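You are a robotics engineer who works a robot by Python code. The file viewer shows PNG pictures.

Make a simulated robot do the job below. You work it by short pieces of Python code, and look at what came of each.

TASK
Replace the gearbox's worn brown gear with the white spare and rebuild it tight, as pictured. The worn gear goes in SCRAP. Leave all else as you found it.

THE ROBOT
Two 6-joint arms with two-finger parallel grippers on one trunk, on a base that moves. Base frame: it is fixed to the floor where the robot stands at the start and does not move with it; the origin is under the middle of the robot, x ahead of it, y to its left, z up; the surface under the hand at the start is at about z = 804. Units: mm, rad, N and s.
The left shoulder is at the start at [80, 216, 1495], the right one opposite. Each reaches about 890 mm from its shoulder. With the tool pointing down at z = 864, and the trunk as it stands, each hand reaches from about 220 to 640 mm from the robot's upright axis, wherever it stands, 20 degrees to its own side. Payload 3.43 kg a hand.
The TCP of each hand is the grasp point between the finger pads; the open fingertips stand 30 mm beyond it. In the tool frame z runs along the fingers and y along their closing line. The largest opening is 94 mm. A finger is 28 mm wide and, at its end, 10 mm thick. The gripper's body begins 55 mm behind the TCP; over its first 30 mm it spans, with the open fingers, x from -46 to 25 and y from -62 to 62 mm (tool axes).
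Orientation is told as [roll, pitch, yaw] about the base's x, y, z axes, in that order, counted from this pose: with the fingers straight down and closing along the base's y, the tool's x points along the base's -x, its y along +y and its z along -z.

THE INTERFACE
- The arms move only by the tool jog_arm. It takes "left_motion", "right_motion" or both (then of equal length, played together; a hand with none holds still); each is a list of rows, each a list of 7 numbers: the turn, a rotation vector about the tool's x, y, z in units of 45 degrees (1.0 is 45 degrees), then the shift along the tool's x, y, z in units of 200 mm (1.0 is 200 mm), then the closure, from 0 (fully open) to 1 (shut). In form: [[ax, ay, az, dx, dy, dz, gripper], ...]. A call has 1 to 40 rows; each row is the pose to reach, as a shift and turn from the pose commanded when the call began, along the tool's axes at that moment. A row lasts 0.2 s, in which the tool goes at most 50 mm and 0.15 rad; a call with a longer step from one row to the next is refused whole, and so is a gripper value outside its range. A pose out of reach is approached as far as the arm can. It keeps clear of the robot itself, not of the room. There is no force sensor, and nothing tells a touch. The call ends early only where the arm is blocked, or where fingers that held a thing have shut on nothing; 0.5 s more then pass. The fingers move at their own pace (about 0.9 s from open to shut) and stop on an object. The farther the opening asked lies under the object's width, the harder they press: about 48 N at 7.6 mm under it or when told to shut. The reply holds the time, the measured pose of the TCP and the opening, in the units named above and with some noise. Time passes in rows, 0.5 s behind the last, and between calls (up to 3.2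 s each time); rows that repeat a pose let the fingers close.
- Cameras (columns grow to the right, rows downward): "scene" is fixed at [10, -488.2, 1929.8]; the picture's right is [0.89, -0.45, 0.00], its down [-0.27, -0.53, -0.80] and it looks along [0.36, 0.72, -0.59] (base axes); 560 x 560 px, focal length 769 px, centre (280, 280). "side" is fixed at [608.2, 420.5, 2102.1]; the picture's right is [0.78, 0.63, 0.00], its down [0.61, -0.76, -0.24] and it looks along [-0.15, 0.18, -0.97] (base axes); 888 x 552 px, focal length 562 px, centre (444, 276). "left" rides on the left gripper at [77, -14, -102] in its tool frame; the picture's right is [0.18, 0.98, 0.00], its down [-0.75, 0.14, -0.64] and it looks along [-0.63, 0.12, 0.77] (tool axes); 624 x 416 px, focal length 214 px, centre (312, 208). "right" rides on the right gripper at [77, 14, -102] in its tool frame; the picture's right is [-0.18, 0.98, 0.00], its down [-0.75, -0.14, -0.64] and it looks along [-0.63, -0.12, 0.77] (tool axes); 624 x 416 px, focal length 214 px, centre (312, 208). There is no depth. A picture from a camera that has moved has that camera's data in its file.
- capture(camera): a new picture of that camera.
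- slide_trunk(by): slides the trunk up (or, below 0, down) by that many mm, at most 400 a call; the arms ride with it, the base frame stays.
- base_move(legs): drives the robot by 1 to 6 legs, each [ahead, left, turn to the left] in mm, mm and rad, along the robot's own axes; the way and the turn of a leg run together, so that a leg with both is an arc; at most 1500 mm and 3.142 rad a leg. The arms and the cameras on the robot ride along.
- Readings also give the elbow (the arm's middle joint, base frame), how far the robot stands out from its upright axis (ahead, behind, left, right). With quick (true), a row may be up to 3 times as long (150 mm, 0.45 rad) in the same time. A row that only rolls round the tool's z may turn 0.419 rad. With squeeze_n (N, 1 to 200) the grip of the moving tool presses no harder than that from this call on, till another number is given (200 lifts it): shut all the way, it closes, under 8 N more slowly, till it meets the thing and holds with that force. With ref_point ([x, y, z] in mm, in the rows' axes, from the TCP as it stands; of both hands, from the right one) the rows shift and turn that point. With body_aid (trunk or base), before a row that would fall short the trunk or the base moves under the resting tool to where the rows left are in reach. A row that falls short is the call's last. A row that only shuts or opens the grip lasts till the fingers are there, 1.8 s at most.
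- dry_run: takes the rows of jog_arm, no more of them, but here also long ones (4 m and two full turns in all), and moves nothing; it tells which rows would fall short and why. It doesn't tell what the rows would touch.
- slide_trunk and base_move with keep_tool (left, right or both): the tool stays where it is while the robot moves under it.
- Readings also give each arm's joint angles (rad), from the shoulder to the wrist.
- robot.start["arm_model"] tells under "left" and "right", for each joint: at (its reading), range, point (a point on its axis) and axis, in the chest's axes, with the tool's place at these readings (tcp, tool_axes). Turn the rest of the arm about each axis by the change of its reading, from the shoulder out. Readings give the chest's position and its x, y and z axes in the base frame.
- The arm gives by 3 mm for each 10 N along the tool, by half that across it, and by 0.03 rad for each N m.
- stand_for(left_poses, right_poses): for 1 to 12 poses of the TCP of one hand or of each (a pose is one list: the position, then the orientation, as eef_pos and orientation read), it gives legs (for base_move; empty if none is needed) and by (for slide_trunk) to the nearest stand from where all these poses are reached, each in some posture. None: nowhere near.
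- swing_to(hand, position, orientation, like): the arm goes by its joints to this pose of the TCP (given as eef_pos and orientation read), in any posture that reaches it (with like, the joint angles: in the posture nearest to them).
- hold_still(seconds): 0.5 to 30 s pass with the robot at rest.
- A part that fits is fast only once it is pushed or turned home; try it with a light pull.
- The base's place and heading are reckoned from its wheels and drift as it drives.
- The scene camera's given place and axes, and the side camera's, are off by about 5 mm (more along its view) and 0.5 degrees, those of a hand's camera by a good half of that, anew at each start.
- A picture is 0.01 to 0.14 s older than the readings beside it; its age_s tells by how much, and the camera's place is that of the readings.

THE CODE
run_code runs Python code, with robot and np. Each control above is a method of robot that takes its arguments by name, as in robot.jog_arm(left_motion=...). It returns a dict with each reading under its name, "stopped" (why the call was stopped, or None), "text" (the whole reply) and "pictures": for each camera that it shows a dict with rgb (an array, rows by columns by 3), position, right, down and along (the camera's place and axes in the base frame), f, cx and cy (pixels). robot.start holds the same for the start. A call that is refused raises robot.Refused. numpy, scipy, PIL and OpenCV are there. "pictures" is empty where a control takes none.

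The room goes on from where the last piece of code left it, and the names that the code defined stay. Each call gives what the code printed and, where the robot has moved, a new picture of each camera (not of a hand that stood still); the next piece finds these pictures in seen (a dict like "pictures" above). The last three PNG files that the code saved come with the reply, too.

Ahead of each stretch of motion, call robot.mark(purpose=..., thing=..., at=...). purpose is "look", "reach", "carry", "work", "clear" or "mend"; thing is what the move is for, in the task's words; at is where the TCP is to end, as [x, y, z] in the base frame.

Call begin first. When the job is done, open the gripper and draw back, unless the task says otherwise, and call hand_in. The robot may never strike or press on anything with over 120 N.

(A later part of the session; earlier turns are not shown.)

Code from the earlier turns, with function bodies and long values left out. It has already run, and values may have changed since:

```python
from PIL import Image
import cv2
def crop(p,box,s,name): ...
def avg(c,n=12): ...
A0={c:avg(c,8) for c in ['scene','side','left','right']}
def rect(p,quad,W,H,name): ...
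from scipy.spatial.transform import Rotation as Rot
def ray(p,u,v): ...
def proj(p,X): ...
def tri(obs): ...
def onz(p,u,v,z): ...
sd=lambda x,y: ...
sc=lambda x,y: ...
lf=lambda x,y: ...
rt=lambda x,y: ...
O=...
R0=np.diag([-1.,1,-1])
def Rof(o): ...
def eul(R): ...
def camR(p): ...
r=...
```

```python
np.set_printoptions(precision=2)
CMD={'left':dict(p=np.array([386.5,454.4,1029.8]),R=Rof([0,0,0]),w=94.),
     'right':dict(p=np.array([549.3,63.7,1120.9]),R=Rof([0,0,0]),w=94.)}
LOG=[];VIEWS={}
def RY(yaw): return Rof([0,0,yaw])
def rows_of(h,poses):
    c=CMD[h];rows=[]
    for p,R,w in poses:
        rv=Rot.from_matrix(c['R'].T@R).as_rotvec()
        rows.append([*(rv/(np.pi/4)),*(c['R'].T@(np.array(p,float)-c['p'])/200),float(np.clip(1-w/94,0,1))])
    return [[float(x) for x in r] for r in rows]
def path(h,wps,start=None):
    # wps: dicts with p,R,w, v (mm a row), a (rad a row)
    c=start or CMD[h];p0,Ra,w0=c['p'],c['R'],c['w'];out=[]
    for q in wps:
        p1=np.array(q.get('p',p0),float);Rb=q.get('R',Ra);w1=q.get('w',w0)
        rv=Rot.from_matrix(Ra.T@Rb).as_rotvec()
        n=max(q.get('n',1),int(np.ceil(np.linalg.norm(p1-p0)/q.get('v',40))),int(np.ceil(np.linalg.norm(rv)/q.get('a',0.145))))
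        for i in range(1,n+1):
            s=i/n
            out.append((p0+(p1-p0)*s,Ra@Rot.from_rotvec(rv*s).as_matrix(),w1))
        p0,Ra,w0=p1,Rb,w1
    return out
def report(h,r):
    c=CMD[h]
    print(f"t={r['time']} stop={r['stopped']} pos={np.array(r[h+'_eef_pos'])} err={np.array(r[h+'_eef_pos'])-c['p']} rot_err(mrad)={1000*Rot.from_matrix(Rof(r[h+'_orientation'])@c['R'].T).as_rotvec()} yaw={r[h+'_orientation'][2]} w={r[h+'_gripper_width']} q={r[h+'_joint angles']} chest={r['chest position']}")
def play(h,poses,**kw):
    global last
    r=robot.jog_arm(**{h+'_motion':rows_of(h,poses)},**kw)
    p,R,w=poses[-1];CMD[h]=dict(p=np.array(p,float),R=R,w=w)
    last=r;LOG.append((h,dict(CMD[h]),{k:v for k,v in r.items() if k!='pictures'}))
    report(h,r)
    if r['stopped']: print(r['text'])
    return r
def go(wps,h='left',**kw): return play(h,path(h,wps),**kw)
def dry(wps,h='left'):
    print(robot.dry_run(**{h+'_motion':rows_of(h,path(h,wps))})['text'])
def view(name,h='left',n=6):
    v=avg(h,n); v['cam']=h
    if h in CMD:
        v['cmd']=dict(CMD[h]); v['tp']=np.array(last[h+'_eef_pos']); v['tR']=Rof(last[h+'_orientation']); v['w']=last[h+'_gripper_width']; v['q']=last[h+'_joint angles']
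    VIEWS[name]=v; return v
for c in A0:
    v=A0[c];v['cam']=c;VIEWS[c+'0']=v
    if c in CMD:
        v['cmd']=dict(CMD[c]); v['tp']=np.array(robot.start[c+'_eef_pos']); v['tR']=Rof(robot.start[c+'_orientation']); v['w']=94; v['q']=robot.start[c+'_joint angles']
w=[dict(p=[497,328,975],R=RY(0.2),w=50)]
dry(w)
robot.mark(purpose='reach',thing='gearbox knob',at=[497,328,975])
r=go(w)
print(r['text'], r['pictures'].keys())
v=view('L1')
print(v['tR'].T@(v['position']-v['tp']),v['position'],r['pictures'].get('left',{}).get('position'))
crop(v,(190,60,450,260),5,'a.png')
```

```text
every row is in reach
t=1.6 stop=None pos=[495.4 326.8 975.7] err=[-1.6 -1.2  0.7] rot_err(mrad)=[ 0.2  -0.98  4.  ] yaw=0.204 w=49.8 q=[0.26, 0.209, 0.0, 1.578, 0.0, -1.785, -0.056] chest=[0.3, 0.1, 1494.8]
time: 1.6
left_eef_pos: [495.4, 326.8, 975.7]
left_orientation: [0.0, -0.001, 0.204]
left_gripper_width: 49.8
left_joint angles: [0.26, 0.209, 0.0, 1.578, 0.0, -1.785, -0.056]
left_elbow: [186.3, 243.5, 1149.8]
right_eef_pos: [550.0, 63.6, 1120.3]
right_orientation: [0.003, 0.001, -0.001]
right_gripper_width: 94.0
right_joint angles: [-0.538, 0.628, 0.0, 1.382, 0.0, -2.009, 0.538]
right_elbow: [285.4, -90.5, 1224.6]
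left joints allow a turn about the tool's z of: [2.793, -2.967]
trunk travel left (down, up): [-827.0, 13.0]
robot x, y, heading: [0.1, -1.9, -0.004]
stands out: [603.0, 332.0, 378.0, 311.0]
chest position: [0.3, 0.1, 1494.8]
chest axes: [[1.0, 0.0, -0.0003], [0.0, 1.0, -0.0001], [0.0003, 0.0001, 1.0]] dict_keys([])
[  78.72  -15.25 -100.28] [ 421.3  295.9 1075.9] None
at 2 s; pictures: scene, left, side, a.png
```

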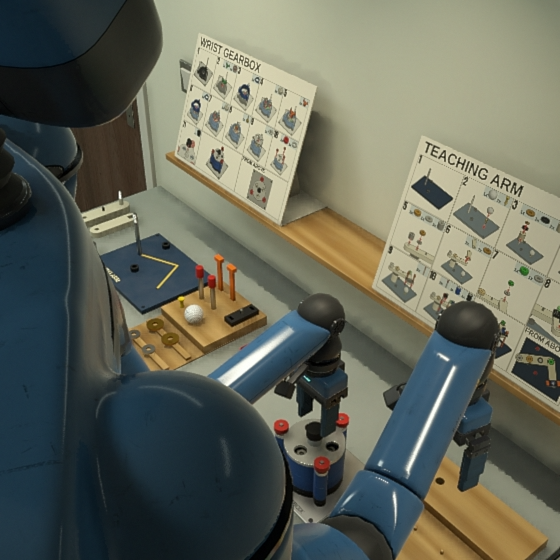

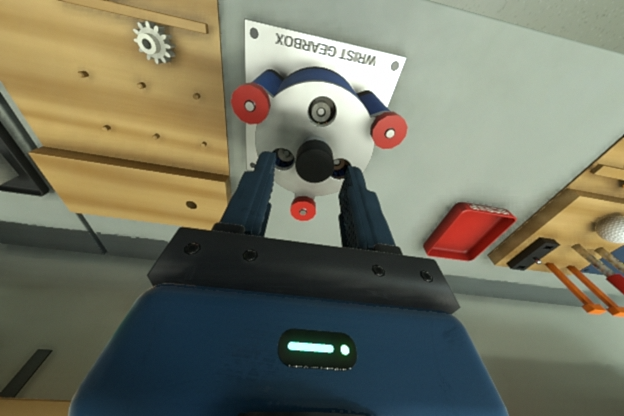

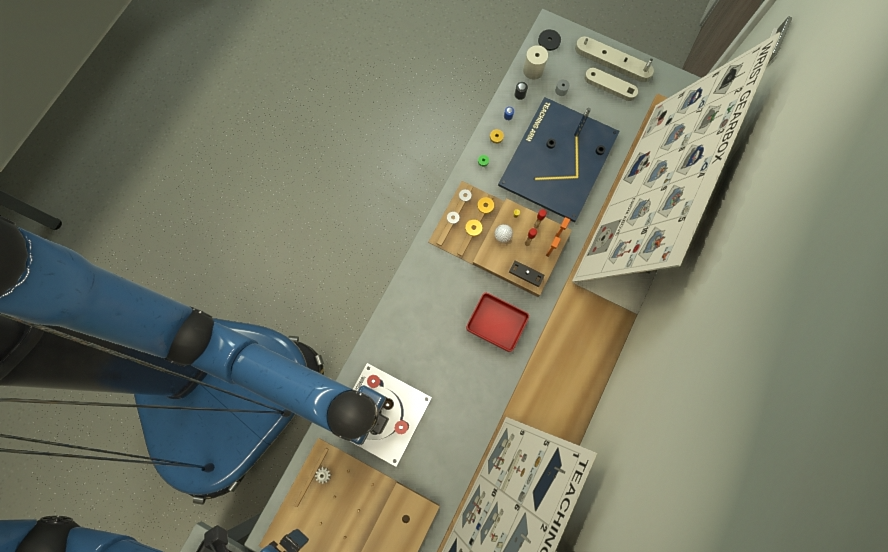

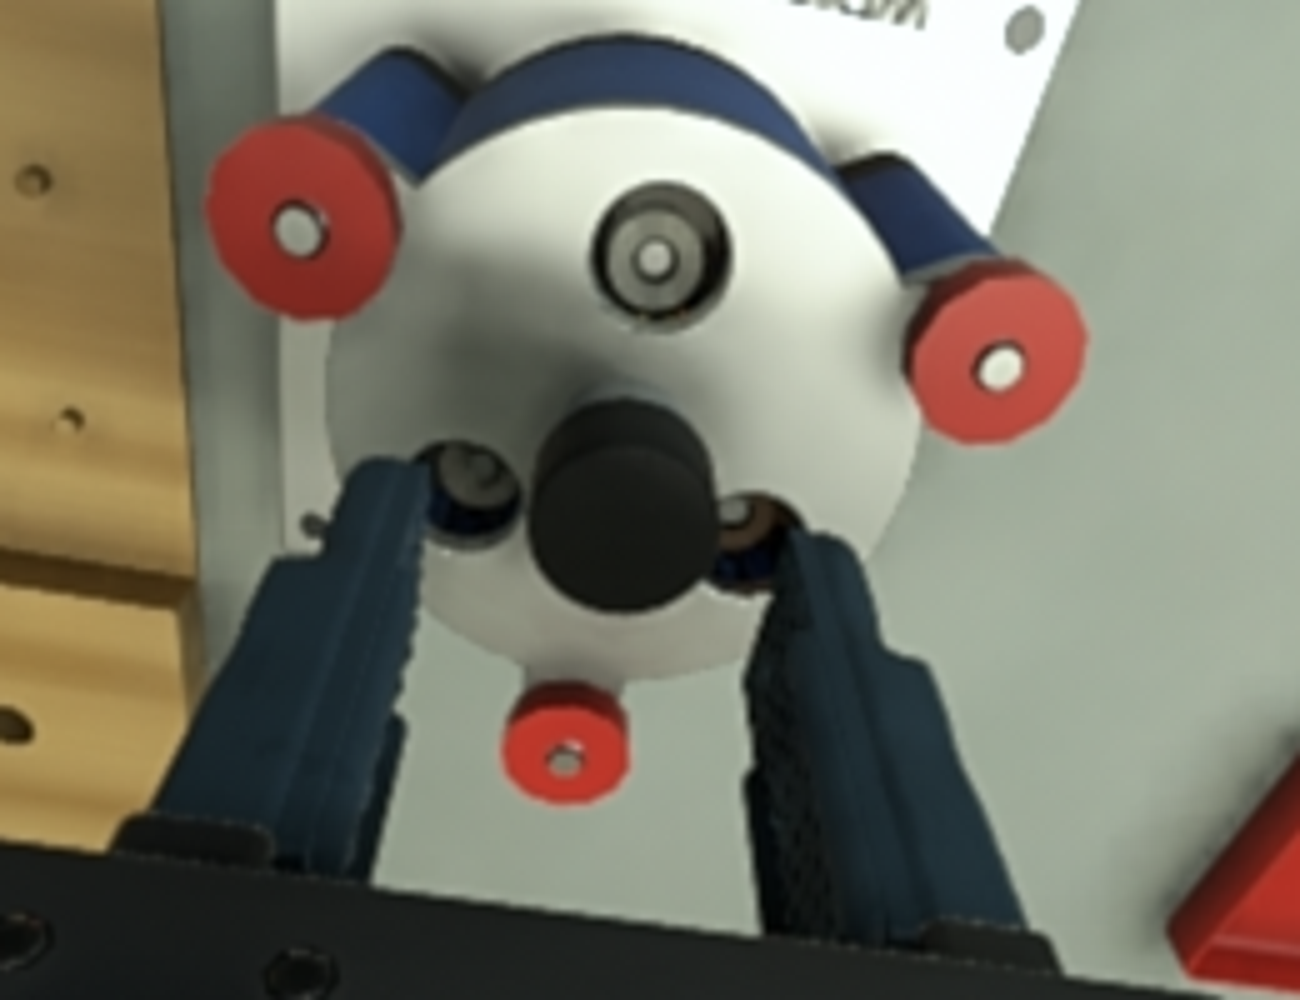

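```python
from scipy import ndimage as ndi
from scipy.optimize import least_squares
def blob(v,u0,v0,r,ch=None,S=8):
    im=v['f32']; g=im.mean(2) if ch is None else im[...,ch]
    for it in range(3):
        ax=(np.arange(-int(2*r*S),int(2*r*S)+1))/S
        U,V=np.meshgrid(u0+ax,v0+ax)
        G=ndi.map_coordinates(g,[V-.5,U-.5],order=3,mode='nearest')
        rr=np.hypot(U-u0,V-v0)
        ci=np.median(G[rr<0.5*r]);co=np.median(G[(rr>1.3*r)&(rr<1.7*r)])
        m=((G-(ci+co)/2)*np.sign(ci-co)>0)&(rr<1.6*r)
        lab,_=ndi.label(m);l=lab[len(ax)//2,len(ax)//2]
        if l==0: return np.array([u0,v0])
        m=ndi.binary_fill_holes(lab==l);u0,v0=U[m].mean(),V[m].mean()
    return np.array([u0,v0])
def sheet(items,name,half=12,S=8,cols=6):
    tiles=[]
    for lab,v,(u,w) in items:
        ax=(np.arange(2*half*S)+.5)/S-half
        U,V=np.meshgrid(u+ax,w+ax)
        t=cv2.remap(v['rgb'],(U-.5).astype(np.float32),(V-.5).astype(np.float32),cv2.INTER_CUBIC)
        c=half*S;cv2.drawMarker(t,(c,c),(0,255,0),cv2.MARKER_CROSS,10,1);cv2.putText(t,lab,(2,14),0,0.5,(255,0,255),1)
        tiles.append(t)
    while len(tiles)%cols: tiles.append(np.zeros_like(tiles[0]))
    Image.fromarray(np.vstack([np.hstack(tiles[i:i+cols]) for i in range(0,len(tiles),cols)])).save(name)
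OBS={}
def add(vn,pt,u,w,r=None,ch=None,s=0.3):
    uv=blob(VIEWS[vn],u,w,r,ch) if r else np.array([u,w],float)
    OBS[(vn,pt)]=(uv,s)
for k,(x,y,r_) in {'h1':(378,442,1.8),'h2':(542,141,1.8),'h3':(833,296,1.8),'h4':(673,605,1.8),'hole':(729,895,4),'spare':(309,680,2),'knob':(566,364,7.5)}.items(): add('side0',k,*sd(x,y)[1:],r_)
for k,(x,y) in {'A':(435,450),'B':(567,206),'C':(705,437)}.items(): add('side0',k,*sd(x,y)[1:],1.8,1)
add('scene0','h1',*sc(495,912)[1:],2)
for k,(x,y) in {'A':(573,503),'B':(290,238),'C':(712,195),'knob':(527,268)}.items(): add('scene0',k,*sc(x,y)[1:],s=0.5)
for k,(x,y,r_) in {'h1':(744,167,3),'h2':(1194,158,3),'h3':(1250,525,2),'spare':(463,270,3)}.items(): add('left0',k,*lf(x,y)[1:],r_)
add('left0','A',*lf(671,432)[1:],s=0.6)
add('right0','h4',*rt(209,528)[1:],2.7);add('right0','C',*rt(823,400)[1:],2.7,1);add('right0','spare',220+727/5,150/5,3)
for k,(x,y,r_,ch) in {'h1':(254.5,33.5,4.5,None),'h2':(395,66,4,None),'h4':(252.5,165,2.2,None),'A':(249.6,106,4.5,1),'B':(390,133.7,4.3,1),'C':(302.8,212.2,3,1),'hole':(191.5,205,4,None),'spare':(146,44,4,None),'pin1':(321,111.6,3.2,None)}.items(): add('L1',k,x,y,r_,ch)
add('L1','knob',190+624/5,60+528/5,s=0.6)
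sheet([(a+' '+b,VIEWS[a],o[0]) for (a,b),o in OBS.items()],'a.png')
crop(VIEWS['L1'],(20,0,260,240),5,'b.png')
crop(VIEWS['L1'],(410,185,530,275),8,'c.png')
```

```text
at 2 s; pictures: a.png, b.png, c.png
```

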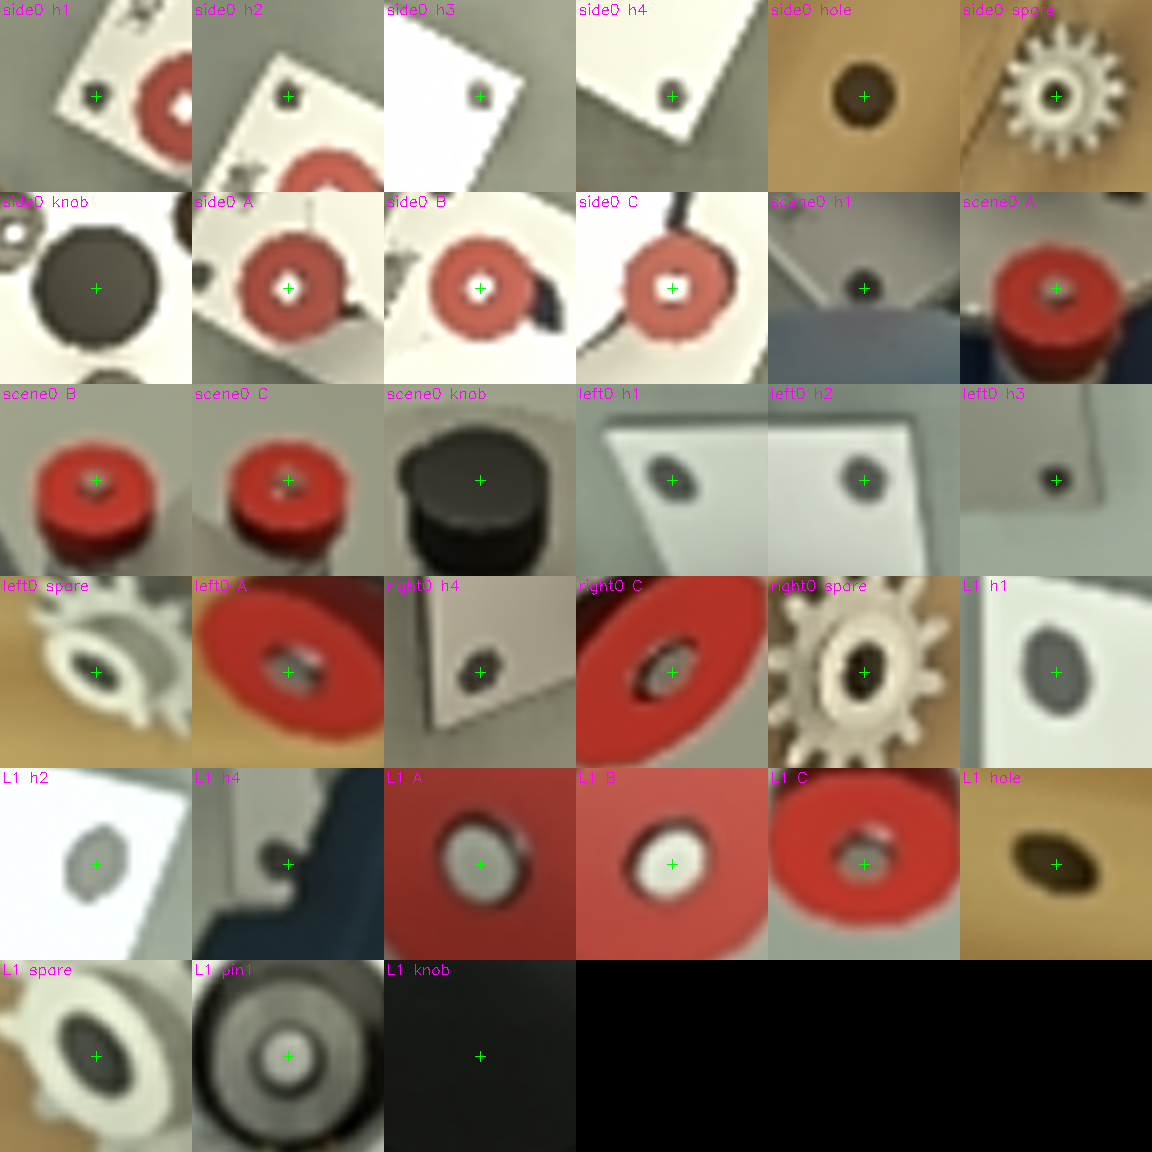

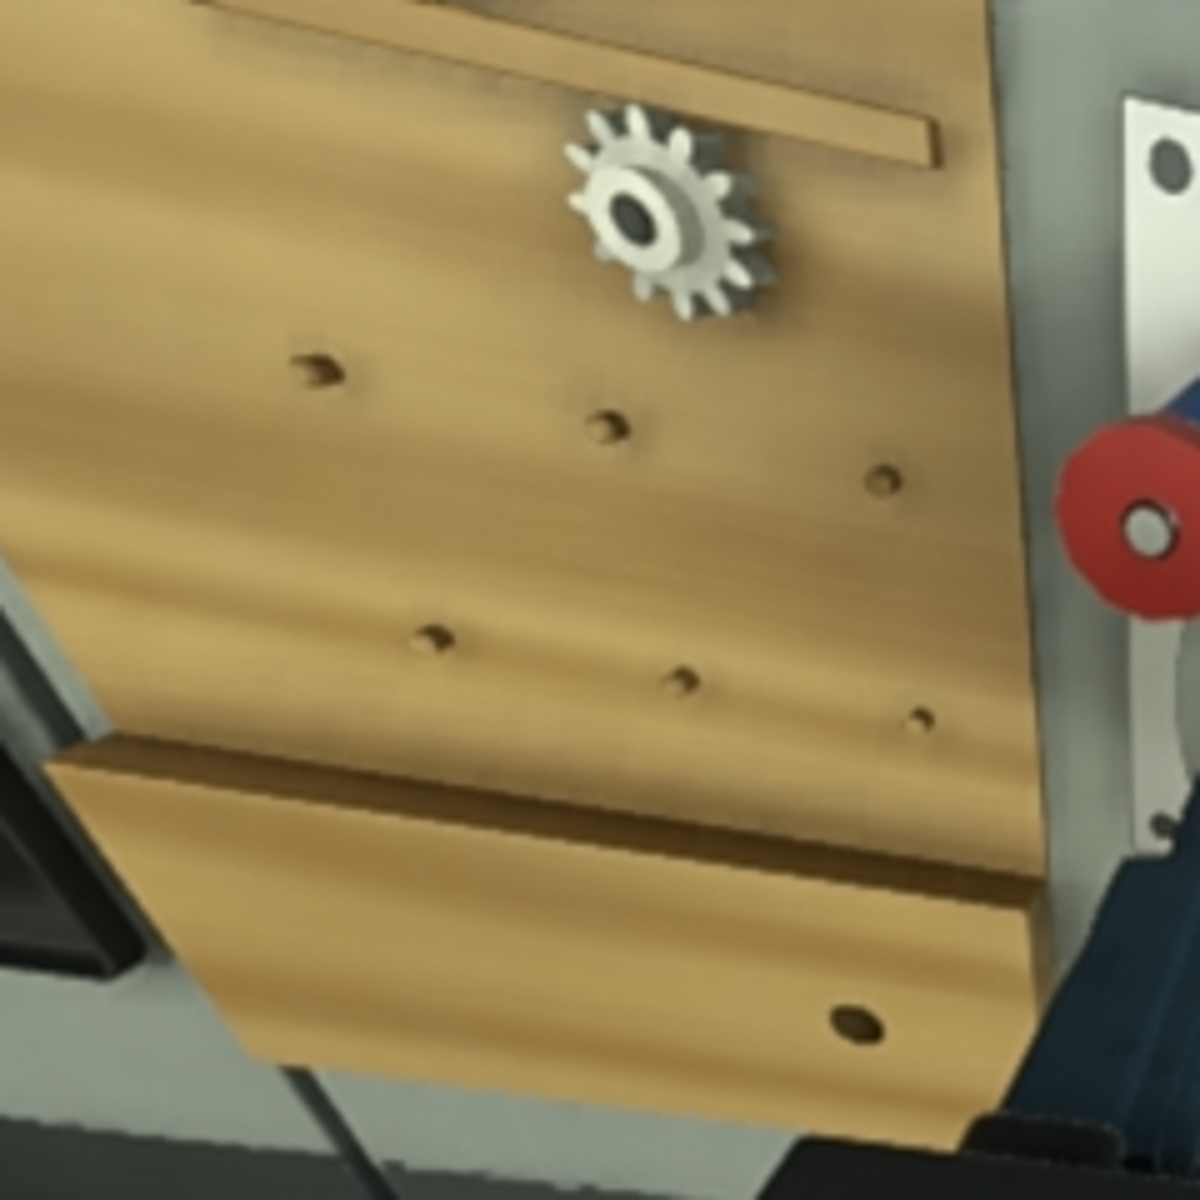

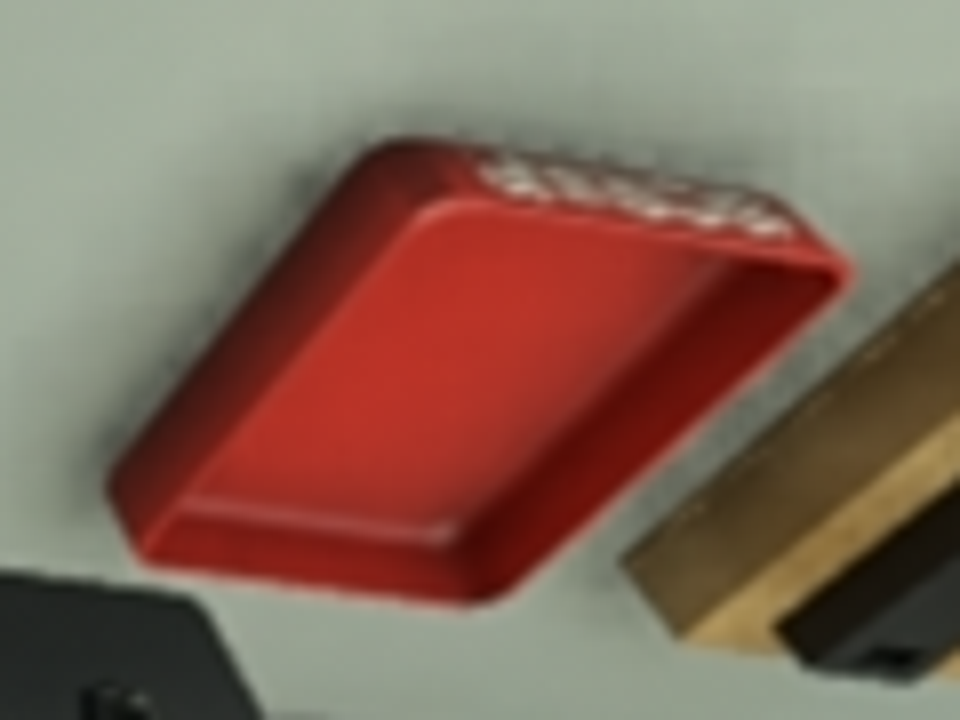

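```python
print(robot.capture(camera='right')['pictures']['right']['position'])
OBS[('L1','h4')]=(np.array([252.6,165.0]),0.6)
b1=lambda x,y:(20+x/5,y/5); r0=lambda x,y:(220+x/5,y/5)
for k,a,b,c,d in [('p1',(883,480),(848,266),(657,361),(442,656)),('p2',(608,428),(665,351),(502,365),(374,783)),('p3',(317,370),(495,430),(348,366),(304,916)),('p4',(919,721),(876,462),(732,495),(563,722)),('p5',(680,683),(709,531),(590,496),(494,853)),('p6',(432,641),(552,597),(451,497),(426,986))]:
    add('L1',k,*b1(*a),s=0.6);add('right0',k,*r0(*b),s=0.5);add('left0',k,*lf(*c)[1:],s=0.6);add('side0',k,*sd(*d)[1:],s=0.5)
add('L1','blk1',*b1(1026,909),s=0.6);add('right0','blk1',*r0(994,568),s=0.6)
add('L1','blk2',*b1(43,763),s=0.6);add('right0','blk2',*r0(365,806),s=0.6);add('left0','blk2',*lf(268,603)[1:],s=0.7)
add('L1','blk3',*b1(251,1058),s=0.6);add('right0','blk3',*r0(460,996),s=0.6);add('left0','blk3',*lf(425,759)[1:],s=0.7)
add('L1','rail1',*b1(933,167),s=0.6);add('left0','rail1',*lf(614,198)[1:],s=0.7)
add('right0','rail2',*r0(440,214),s=0.6);add('left0','rail2',*lf(227,211)[1:],s=0.9)
add('side0','pin1',*sd(515,329)[1:],1.5)
def nomR(sgn):
    az=np.deg2rad(10.6)*sgn;el=np.deg2rad(40)
    r=np.array([np.sin(az),np.cos(az),0]);al=np.array([-np.sin(el)*np.cos(az),np.sin(el)*np.sin(az),np.cos(el)])
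    return np.stack([r,np.cross(al,r),al],1)
MOUNT0={'left':(np.array([77.,-14,-102]),nomR(1)),'right':(np.array([77.,14,-102]),nomR(-1))}
print(MOUNT0['left'][1].T)
# features on the gripper: (cam, uv, name, y)   y=None -> mirrored pair
GF=[]
for nm,(ul,vl),(ur,vr) in [('s1',(192.3,248.3),(426.4,276)),('s2',(250.3,255.1),(378.5,270.5))]:
    GF+= [('left',np.array([ul,vl]),nm,-1,0),('left',np.array([ur,vr]),nm,1,0)]
GF+=[('left',np.array([378.3,171.6]),'ft',1,47),('left',np.array([100+485/3.4,120+91/3.4]),'ft',-1,47),('left',np.array([190+425/5,60+459/5]),'ft',-1,24.9),('left',np.array([190+793/5,60+527/5]),'ft',1,24.9)]
GP0={'s1':[25,35,-62],'s2':[25,20,-62],'ft':[12,0,30]}
PT={};SAMEZ=[['h1','h2','h3','h4'],['A','B','C'],['p1','p2','p3','p4','p5','p6'],['blk1','blk2','blk3','hole'],['rail1','rail2']]
def BA(verbose=True):
    global MOUNT,CAL,PT,GP,TOOL
    cams=['left','right','side','scene'];vns=sorted({a for a,b in OBS});hv=[v for v in vns if VIEWS[v]['cam'] in MOUNT0]
    pts=sorted({b for a,b in OBS if sum(1 for a2,b2 in OBS if b2==b)>1})
    for k in pts:
        if k not in PT: PT[k]=tri([(VIEWS[a],*o[0]) for (a,b),o in OBS.items() if b==k])[0]
    gn=list(GP0)
    x0=np.concatenate([np.zeros(24+6*len(hv))]+[PT[k] for k in pts]+[np.array(GP0[k],float) for k in gn])
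    byv={v:[(b,o) for (a,b),o in OBS.items() if a==v and b in pts] for v in vns}
    def unpack(x):
        M={};C={};T={}
        for i,c in enumerate(cams):
            t,R=MOUNT0[c] if c in MOUNT0 else (A0[c]['position'],camR(A0[c]))
            M[c]=(t+x[6*i:6*i+3],R@Rot.from_rotvec(x[6*i+3:6*i+6]/1000).as_matrix())
        for v in vns:
            V=VIEWS[v];t,R=M[V['cam']]
            if v in hv:
                j=24+6*hv.index(v);tp=V['tp']+x[j:j+3];tR=Rot.from_rotvec(x[j+3:j+6]/1000).as_matrix()@V['tR'];T[v]=(tp,tR)
                t,R=tp+tR@t,tR@R
            C[v]=dict(V,position=t,right=R[:,0],down=R[:,1],along=R[:,2])
        j=24+6*len(hv)
        Pn={k:x[j+3*i:j+3*i+3] for i,k in enumerate(pts)};j+=3*len(pts)
        G={k:x[j+3*i:j+3*i+3] for i,k in enumerate(gn)}
        return M,C,Pn,G,T
    def res(x):
        M,C,Pn,G,T=unpack(x);o=[]
        for v in vns:
            if byv[v]: o.append(((proj(C[v],np.array([Pn[b] for b,_ in byv[v]]))-np.array([q[0] for _,q in byv[v]]))/np.array([[q[1]] for _,q in byv[v]])).ravel())
        o.append(x[:24]/np.array([2.5]*3+[5]*3+[2.5]*3+[5]*3+[8]*3+[9]*3+[8]*3+[9]*3))
        o.append(x[24:24+6*len(hv)]/np.tile([.4,.4,.4,1,1,1],len(hv)))
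        for g in SAMEZ:
            z=np.array([Pn[k][2] for k in g if k in Pn]);o.append((z-z.mean())/0.1)
        for c,uv,nm,sg,hw in GF:
            t,R=M[c];d=R.T@(np.array([G[nm][0],sg*(G[nm][1]+hw),G[nm][2]])-t)
            o.append((np.array([312,208])+214.1*d[:2]/d[2]-uv)/0.5)
        o.append([G['ft'][1]/0.5,(G['ft'][2]-30)/0.7])
        return np.concatenate(o)
    s=least_squares(res,x0,loss='soft_l1',f_scale=2.)
    MOUNT,CAL,Pn,GP,TOOL=unpack(s.x);PT.update(Pn)
    sdv=np.sqrt(np.diag(np.linalg.inv(s.jac.T@s.jac)))
    print('cost',s.cost,'dof',len(s.fun)-len(x0))
    for i,c in enumerate(cams): print(c,s.x[6*i:6*i+6],'+-',sdv[6*i:6*i+6])
    if verbose:
        for i,v in enumerate(hv): print(v,s.x[24+6*i:30+6*i])
        j=24+6*len(hv)
        for i,k in enumerate(pts): print(k,PT[k],'+-',sdv[j+3*i:j+3*i+3])
        print(GP)
    for (a,b),o in OBS.items():
        if b in pts:
            e=proj(CAL[a],PT[b])-o[0]
            if np.abs(e).max()>2.5*o[1]: print('  big',a,b,e)
BA()
for a,b in [('h1','h2'),('h2','h3'),('h3','h4'),('h4','h1'),('A','B'),('B','C'),('C','A'),('p1','p2'),('p2','p3'),('p1','p4')]: print(a,b,np.linalg.norm(PT[a]-PT[b]),np.arctan2(*(PT[b]-PT[a])[[1,0]]))
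print(np.mean([PT[k] for k in 'ABC'],0),np.mean([PT['h%d'%i] for i in (1,2,3,4)],0))
```

```text
[ 472.6   78.1 1221.3]
[[ 0.18  0.98  0.  ]
 [-0.75  0.14 -0.64]
 [-0.63  0.12  0.77]]
cost 17.369041419298874 dof 102
left [ 3.4   1.65 -2.47  2.39 -4.42 -4.65] +- [2.08 0.44 1.38 2.82 2.37 1.8 ]
right [-1.08  1.23  1.29 -1.76  2.11 -1.13] +- [2.02 1.83 1.65 3.87 3.69 3.17]
side [-1.18  1.73 -2.03 -0.21  1.35 -3.9 ] +- [4.9  4.46 4.23 3.5  4.05 2.82]
scene [ 5.03  7.96 -4.3  11.7   1.06 -4.21] +- [6.81 7.16 6.5  5.33 4.96 4.38]
L1 [ 0.11 -0.17 -0.13  0.28  0.31  0.05]
left0 [-0.15  0.11  0.19 -0.5  -0.21 -0.29]
right0 [ 0.03  0.03 -0.03 -0.   -0.07  0.07]
A [477.68 271.22 910.88] +- [1.97 0.63 1.73]
B [455.19 379.35 910.88] +- [1.97 0.62 1.74]
C [560.32 344.87 910.89] +- [1.95 0.66 1.73]
blk1 [622.54 245.59 822.23] +- [2.29 1.05 2.19]
blk2 [673.31   3.04 822.24] +- [2.49 1.89 2.19]
blk3 [775.95  23.15 822.24] +- [2.87 1.91 2.19]
h1 [444.89 244.39 804.92] +- [2.07 0.76 1.91]
h2 [414.29 390.58 804.94] +- [2.07 0.63 1.91]
h3 [560.86 421.09 804.93] +- [2.09 0.79 1.92]
h4 [591.16 274.83 804.93] +- [2.11 0.86 1.92]
hole [685.84 202.89 822.24] +- [2.25 1.05 2.19]
knob [498.02 332.05 924.01] +- [1.99 0.67 2.04]
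p1 [526.18 195.03 805.89] +- [2.11 0.96 2.09]
p2 [538.53 136.83 805.9 ] +- [2.14 1.15 2.09]
p3 [550.72  78.23 805.89] +- [2.18 1.37 2.09]
p4 [585.03 207.46 805.89] +- [2.15 0.99 2.09]
p5 [597.27 148.83 805.9 ] +- [2.19 1.16 2.09]
p6 [609.69  90.43 805.89] +- [2.23 1.36 2.09]
pin1 [468.37 325.69 880.27] +- [2.02 0.62 2.5 ]
rail1 [462.26 201.92 809.03] +- [2.15 1.15 2.56]
rail2 [490.1   71.38 809.02] +- [2.23 1.59 2.56]
spare [490.14 154.82 823.51] +- [2.08 1.02 2.02]
{'s1': array([ 21.73,  39.72, -61.35]), 's2': array([ 21.55,  21.88, -61.24]), 'ft': array([12.97,  0.59, 30.03])}
h1 h2 149.3618122724033 1.7771101114173002
h2 h3 149.71127314068067 0.20523814370811888
h3 h4 149.36981865061992 -1.3665077233753726
h4 h1 149.40878110513395 -2.936408229005054
A B 110.44692387136863 1.7759055693825252
B C 110.64745444600658 -0.31692616651083727
C A 110.6969629964345 -2.4136710724972295
p1 p2 59.491759658866286 -1.361733168400802
p2 p3 59.85705527661815 -1.3656416716929318
p1 p4 60.14819499935449 0.20818806964464964
[497.73 331.81 910.89] [502.8  332.72 804.93]
at 2 s; pictures: none, as the robot has not moved
```

```python
def circ(c,z,r,n=72,a0=0,a1=2*np.pi):
    a=np.linspace(a0,a1,n);return np.stack([c[0]+r*np.cos(a),c[1]+r*np.sin(a),np.full(n,z)],1)
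def over(v,box,s,curves,name=None,gamma=1.0):
    im=(255*(v['f32'].clip(0,255)/255)**gamma).astype(np.uint8)
    im=Image.fromarray(im).crop(box);im=np.array(im.resize((int(im.width*s),int(im.height*s)),Image.BICUBIC))
    cols=[(0,255,0),(255,255,0),(0,255,255),(255,0,255),(255,128,0),(255,255,255)]
    for i,c in enumerate(curves):
        uv=(proj(v,np.atleast_2d(c))-box[:2])*s
        for u,w in uv:
            if abs(u)<1e4 and abs(w)<1e4: cv2.circle(im,(int(u),int(w)),1,cols[i%6],-1)
    if name: Image.fromarray(im).save(name)
    return im
def edges(v,pts,rng=2.5,minmag=6,ch=None):
    uv=proj(v,pts);t=np.gradient(uv,axis=0);nrm=np.stack([t[:,1],-t[:,0]],1);nrm/=np.linalg.norm(nrm,axis=1)[:,None]
    s=np.arange(-rng-.5,rng+.51,0.1);Q=uv[:,None]+nrm[:,None]*s[None,:,None]
    G=np.stack([ndi.map_coordinates(v['f32'][...,k],[Q[...,1]-.5,Q[...,0]-.5],order=3,mode='nearest') for k in range(3)],-1)
    if ch is not None: G=(G@np.array(ch,float))[...,None]
    D=np.linalg.norm(G[:,10:]-G[:,:-10],axis=2);i=D.argmax(1);ok=(i>0)&(i<D.shape[1]-1)&(D.max(1)>minmag)
    return (uv+nrm*s[5:-5][i][:,None])[ok]
def onzs(v,uv,z):
    d=v['along']+np.outer((uv[:,0]-v['cx'])/v['f'],v['right'])+np.outer((uv[:,1]-v['cy'])/v['f'],v['down'])
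    return v['position']+d*((z-v['position'][2])/d[:,2])[:,None]
def fitc(vs,c,z,r,free='xyr',rng=2.5,ch=None,pr=True):
    # vs: list of (view,a0,a1) in degrees
    par=dict(x=c[0],y=c[1],z=z,r=r)
    for it in range(3):
        E=[(v,edges(v,circ([par['x'],par['y']],par['z'],par['r'],max(8,int((a1-a0)/4)),np.deg2rad(a0),np.deg2rad(a1)),rng if it==0 else min(rng,1.3),ch=ch)) for v,a0,a1 in vs]
        def f(x):
            q=dict(par,**dict(zip(free,x)))
            return np.concatenate([(np.linalg.norm(onzs(v,e,q['z'])[:,:2]-[q['x'],q['y']],axis=1)-q['r'])*v['f']/np.linalg.norm(v['position']-[par['x'],par['y'],par['z']]) for v,e in E])
        s=least_squares(f,[par[k] for k in free],loss='cauchy',f_scale=0.3);par.update(zip(free,s.x))
    if pr: print({k:round(float(x),2) for k,x in par.items()},'n',len(s.fun),'mad px %.2f'%np.median(np.abs(s.fun)))
    return par
G0=np.mean([PT[k] for k in 'ABC'],0)[:2]
L1=CAL['L1'];RR=CAL['right0'];SC=CAL['scene0'];L0=CAL['left0']
lid=fitc([(L1,135,245),(L1,275,310),(L1,25,50),(L1,80,110),(L0,190,240),(RR,270,350)],G0,890,55,'xyzr',4)
kn=fitc([(L1,-100,100)],G0,924,16,'zr',4)
nt=fitc([(L1,-90,90),(SC,0,360)],PT['C'],908,14,'zr',3)
cs=[circ(G0,lid['z'],lid['r']),circ(G0,kn['z'],kn['r']),circ(G0,kn['z']-16,kn['r']),circ(G0,lid['z'],13)]+[circ(PT[k],nt['z'],nt['r']) for k in 'ABC']+[circ(PT[k],lid['z'],11,30) for k in 'ABC']
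over(L1,(220,60,420,230),6,cs,'a.png',0.7);over(RR,(450,0,610,100),8,cs,'b.png',0.7);over(SC,(265,405,360,490),12,cs,'c.png',0.7)
```

```text
{'x': 497.84, 'y': 331.85, 'z': 892.45, 'r': 54.7} n 77 mad px 0.10
{'x': 497.73, 'y': 331.81, 'z': 925.48, 'r': 15.67} n 49 mad px 0.10
{'x': 560.32, 'y': 344.87, 'z': 908.56, 'r': 13.51} n 129 mad px 0.14
at 2 s; pictures: a.png, b.png, c.png
```

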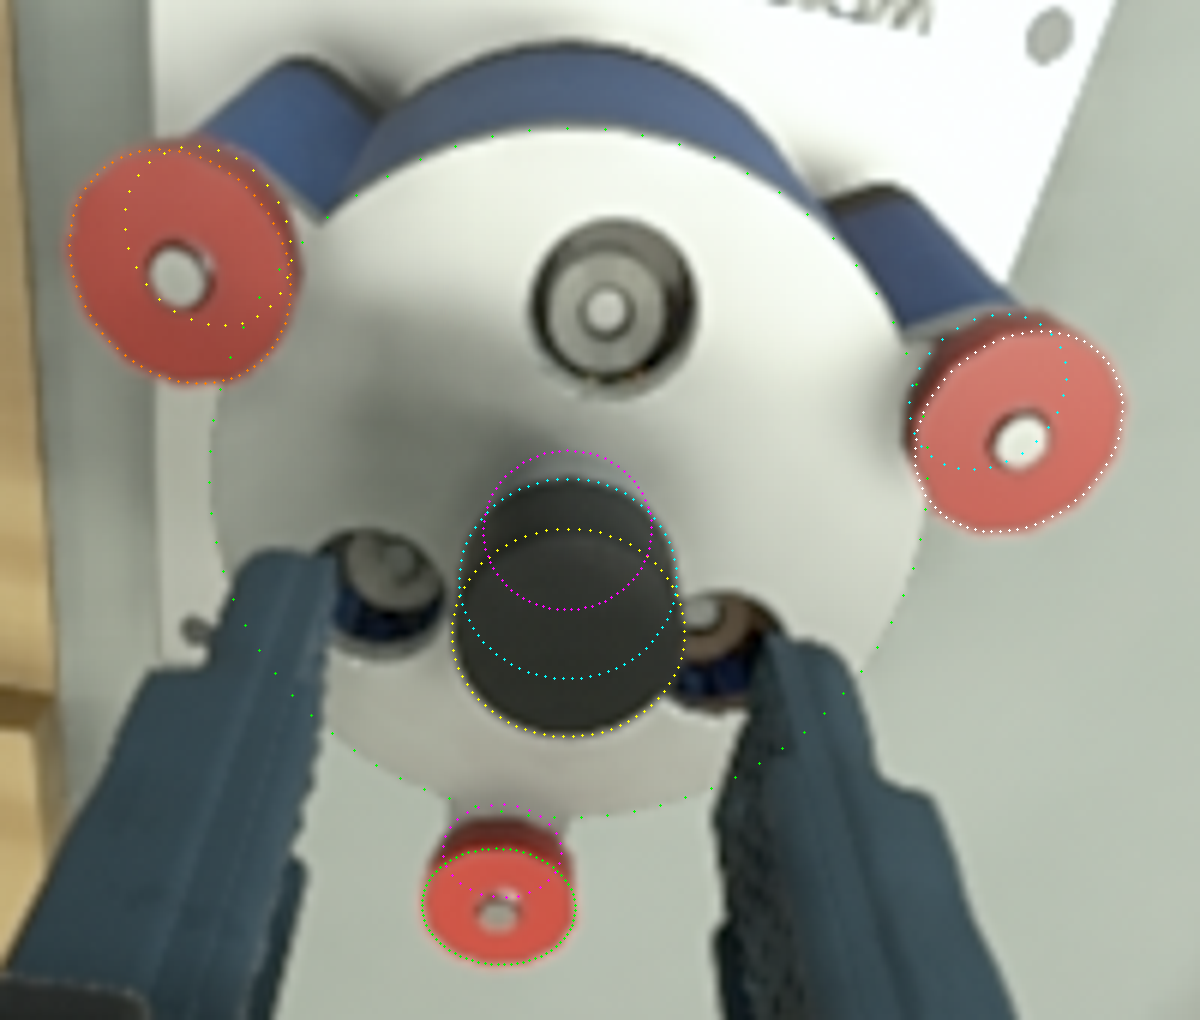

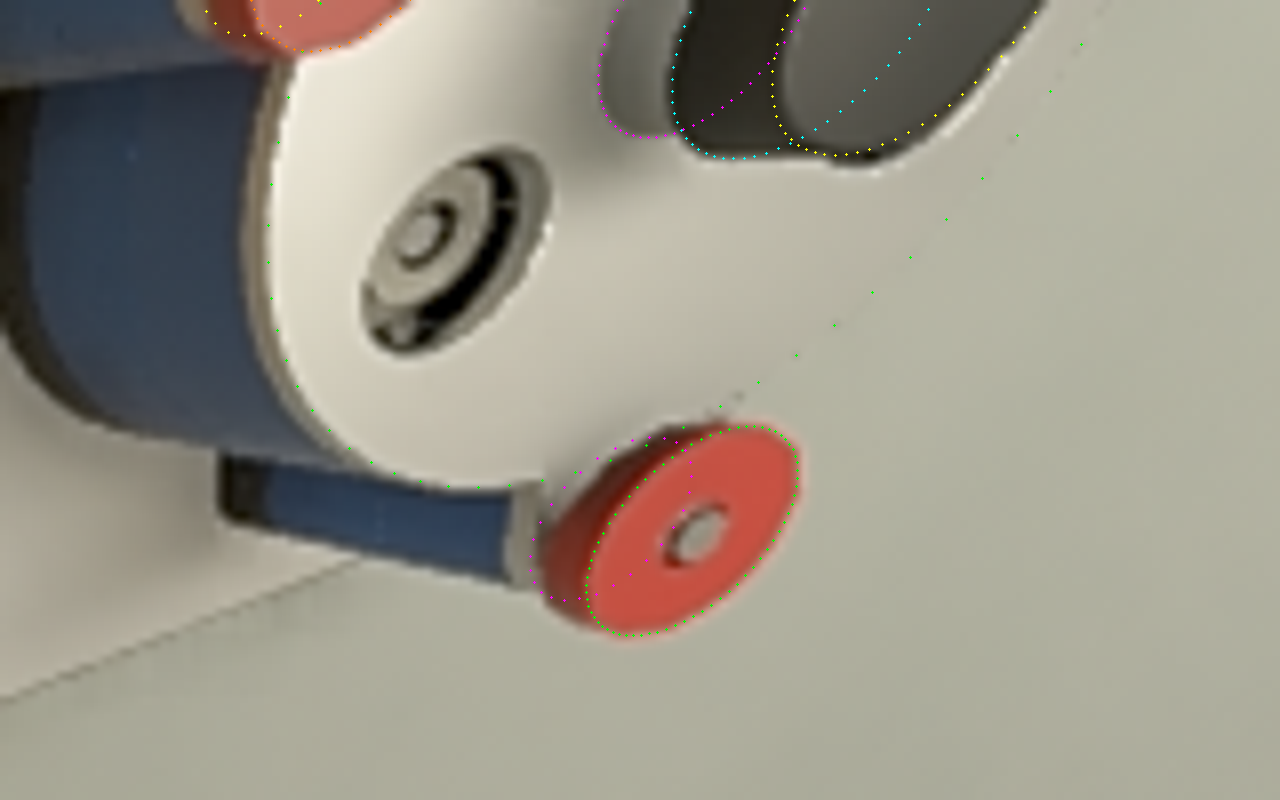

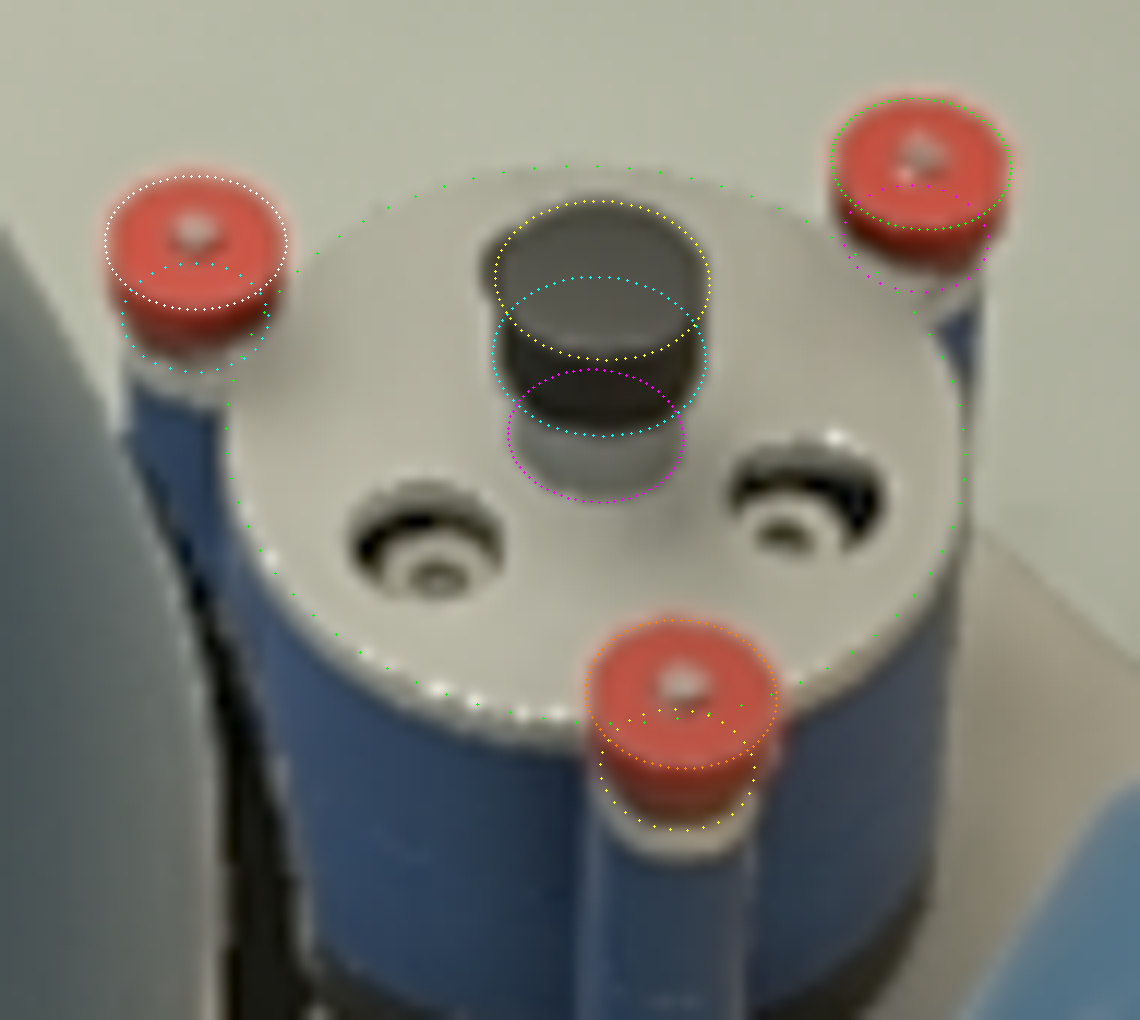

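```python
robot.mark(purpose='reach',thing='gearbox knob',at=[498,332,941.5])
r=go([dict(p=[499,332.7,941],v=18)])
v=view('L2')
def cal(v,tp=None,tR=None):
    t,R=MOUNT[v['cam']]
    if v['cam'] in MOUNT0:
        tp=v['tp'] if tp is None else tp;tR=v['tR'] if tR is None else tR
        t,R=tp+tR@t,tR@R
    return dict(v,position=t,right=R[:,0],down=R[:,1],along=R[:,2])
print(v['tR'].T@(v['position']-v['tp']))
over(cal(v),(190,60,450,260),5,cs,'a.png',0.7)
def FK(h,q,chest=(0.25,0.15,1494.8)):
    m=robot.start['arm_model'][h];p=np.array(m['tcp'],float);R=np.array(m['tool_axes'],float).T
    for i in reversed(range(7)):
        ax=np.array(m['axis'][i],float)
        if not ax.any(): continue
        Q=Rot.from_rotvec(ax/np.linalg.norm(ax)*(q[i]-m['at'][i])).as_matrix();o=np.array(m['point'][i]);p=o+Q@(p-o);R=Q@R
    return p+chest,R
for n in ['left0','L1','L2']: print(n,FK('left',VIEWS[n]['q'])[0]-VIEWS[n]['tp'])
```

```text
t=2.5 stop=None pos=[499.5 332.7 941.2] err=[0.5 0.  0.2] rot_err(mrad)=[-1.76 -1.38  3.  ] yaw=0.203 w=49.8 q=[0.271, 0.218, 0.0, 1.459, 0.002, -1.676, -0.07] chest=[0.1, 0.4, 1494.8]
[  78.88  -14.37 -101.95]
left0 [0.56 0.32 0.61]
L1 [ 0.18 -0.65 -0.43]
L2 [-0.71 -1.16 -0.02]
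at 3 s; pictures: scene, left, side, a.png
```

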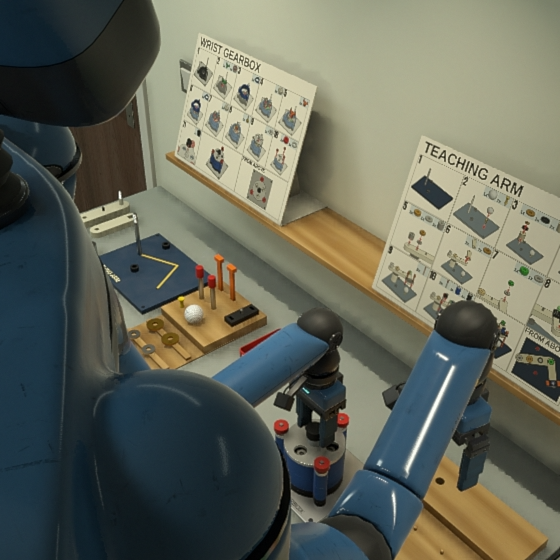

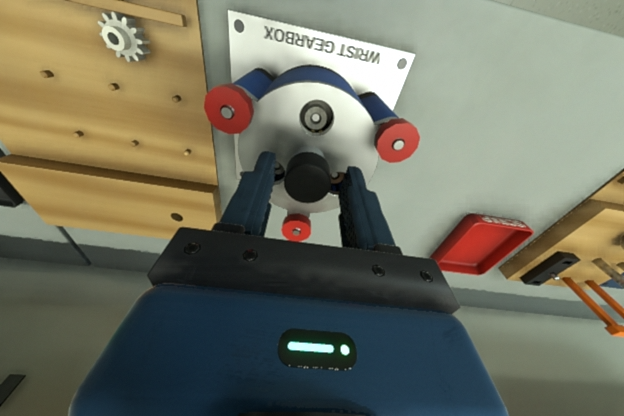

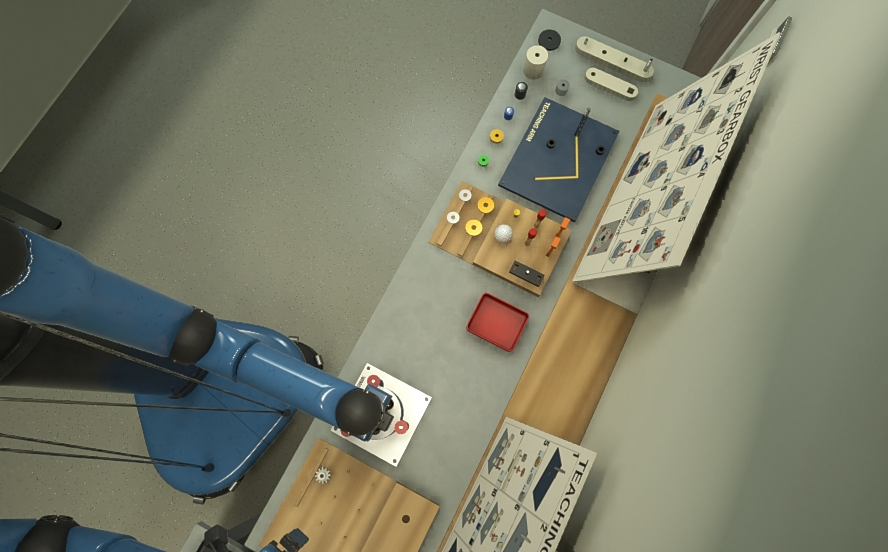

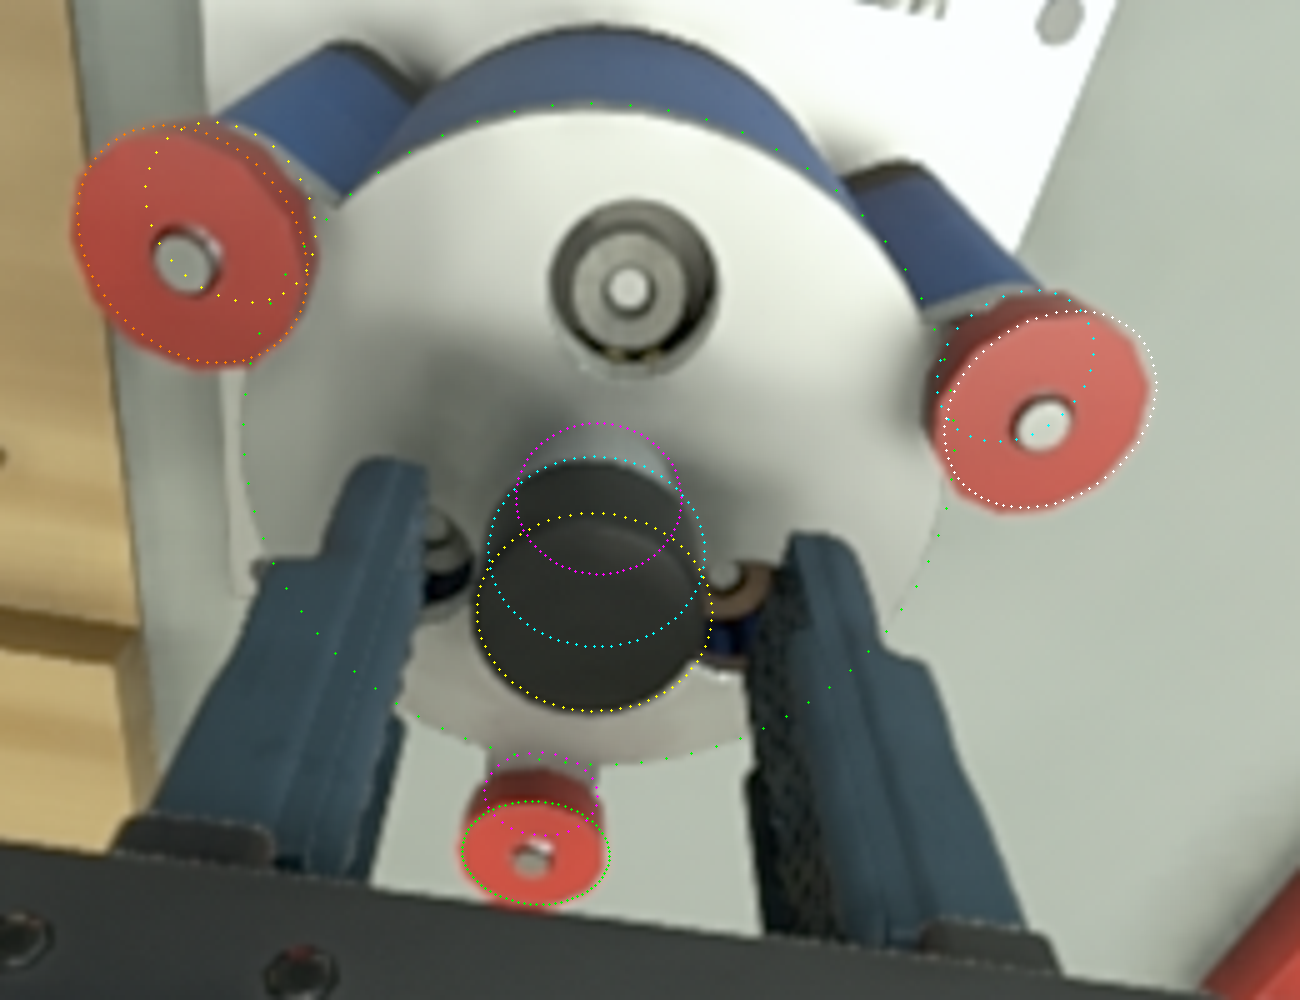

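```python
RAD={'h1':(4,None),'h2':(4,None),'h3':(4,None),'h4':(4,None),'A':(3.2,1),'B':(3.2,1),'C':(3.2,1),'hole':(8,None),'spare':(4.2,None),'pin1':(3,None)}
def auto(vn,names,s=0.3):
    v=cal(VIEWS[vn]);it=[]
    for k in names:
        uv=proj(v,PT[k]);rr,ch=RAD[k]
        if not(5<uv[0]<619 and 5<uv[1]<411): continue
        rp=np.linalg.norm(proj(v,circ(PT[k],PT[k][2],rr,13)[:-1])-uv,axis=1).mean()
        add(vn,k,*uv,rp,ch,s if k not in 'ABC' else 0.4);it.append((k,v,OBS[(vn,k)][0]))
    return it
it=auto('L2',['h1','h2','A','B','C','hole','spare','pin1'])
robot.mark(purpose='work',thing='gearbox knob',at=[498,332,965])
r=go([dict(p=[498.3,332.3,941],w=0,n=5)],squeeze_n=40)
KN=dict(CMD['left']);v=view('L3')
r=go([dict(p=[498.3,332.3,953],v=4)])
v=view('L4');it+=auto('L3',['h1','h2','A','B','hole','spare','pin1']);it+=auto('L4',['h1','h2','A','B','hole','spare','pin1'])
sheet(it,'b.png',cols=7)
over(cal(v),(190,60,450,260),5,cs,'a.png',0.7)
```

```text
t=4.3 stop=None pos=[499.8 332.4 941.5] err=[1.5 0.1 0.5] rot_err(mrad)=[-2.34 -3.54 -0.  ] yaw=0.2 w=30.8 q=[0.272, 0.218, 0.0, 1.459, 0.002, -1.674, -0.07] chest=[-0.7, -0.6, 1496.0]
t=5.3 stop=None pos=[498.1 332.3 952.8] err=[-0.2  0.  -0.2] rot_err(mrad)=[-0.78 -1.18  2.  ] yaw=0.202 w=30.8 q=[0.272, 0.218, 0.0, 1.496, 0.0, -1.712, -0.07] chest=[-0.7, -0.2, 1495.9]
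at 5 s; pictures: scene, left, side, b.png, a.png
```

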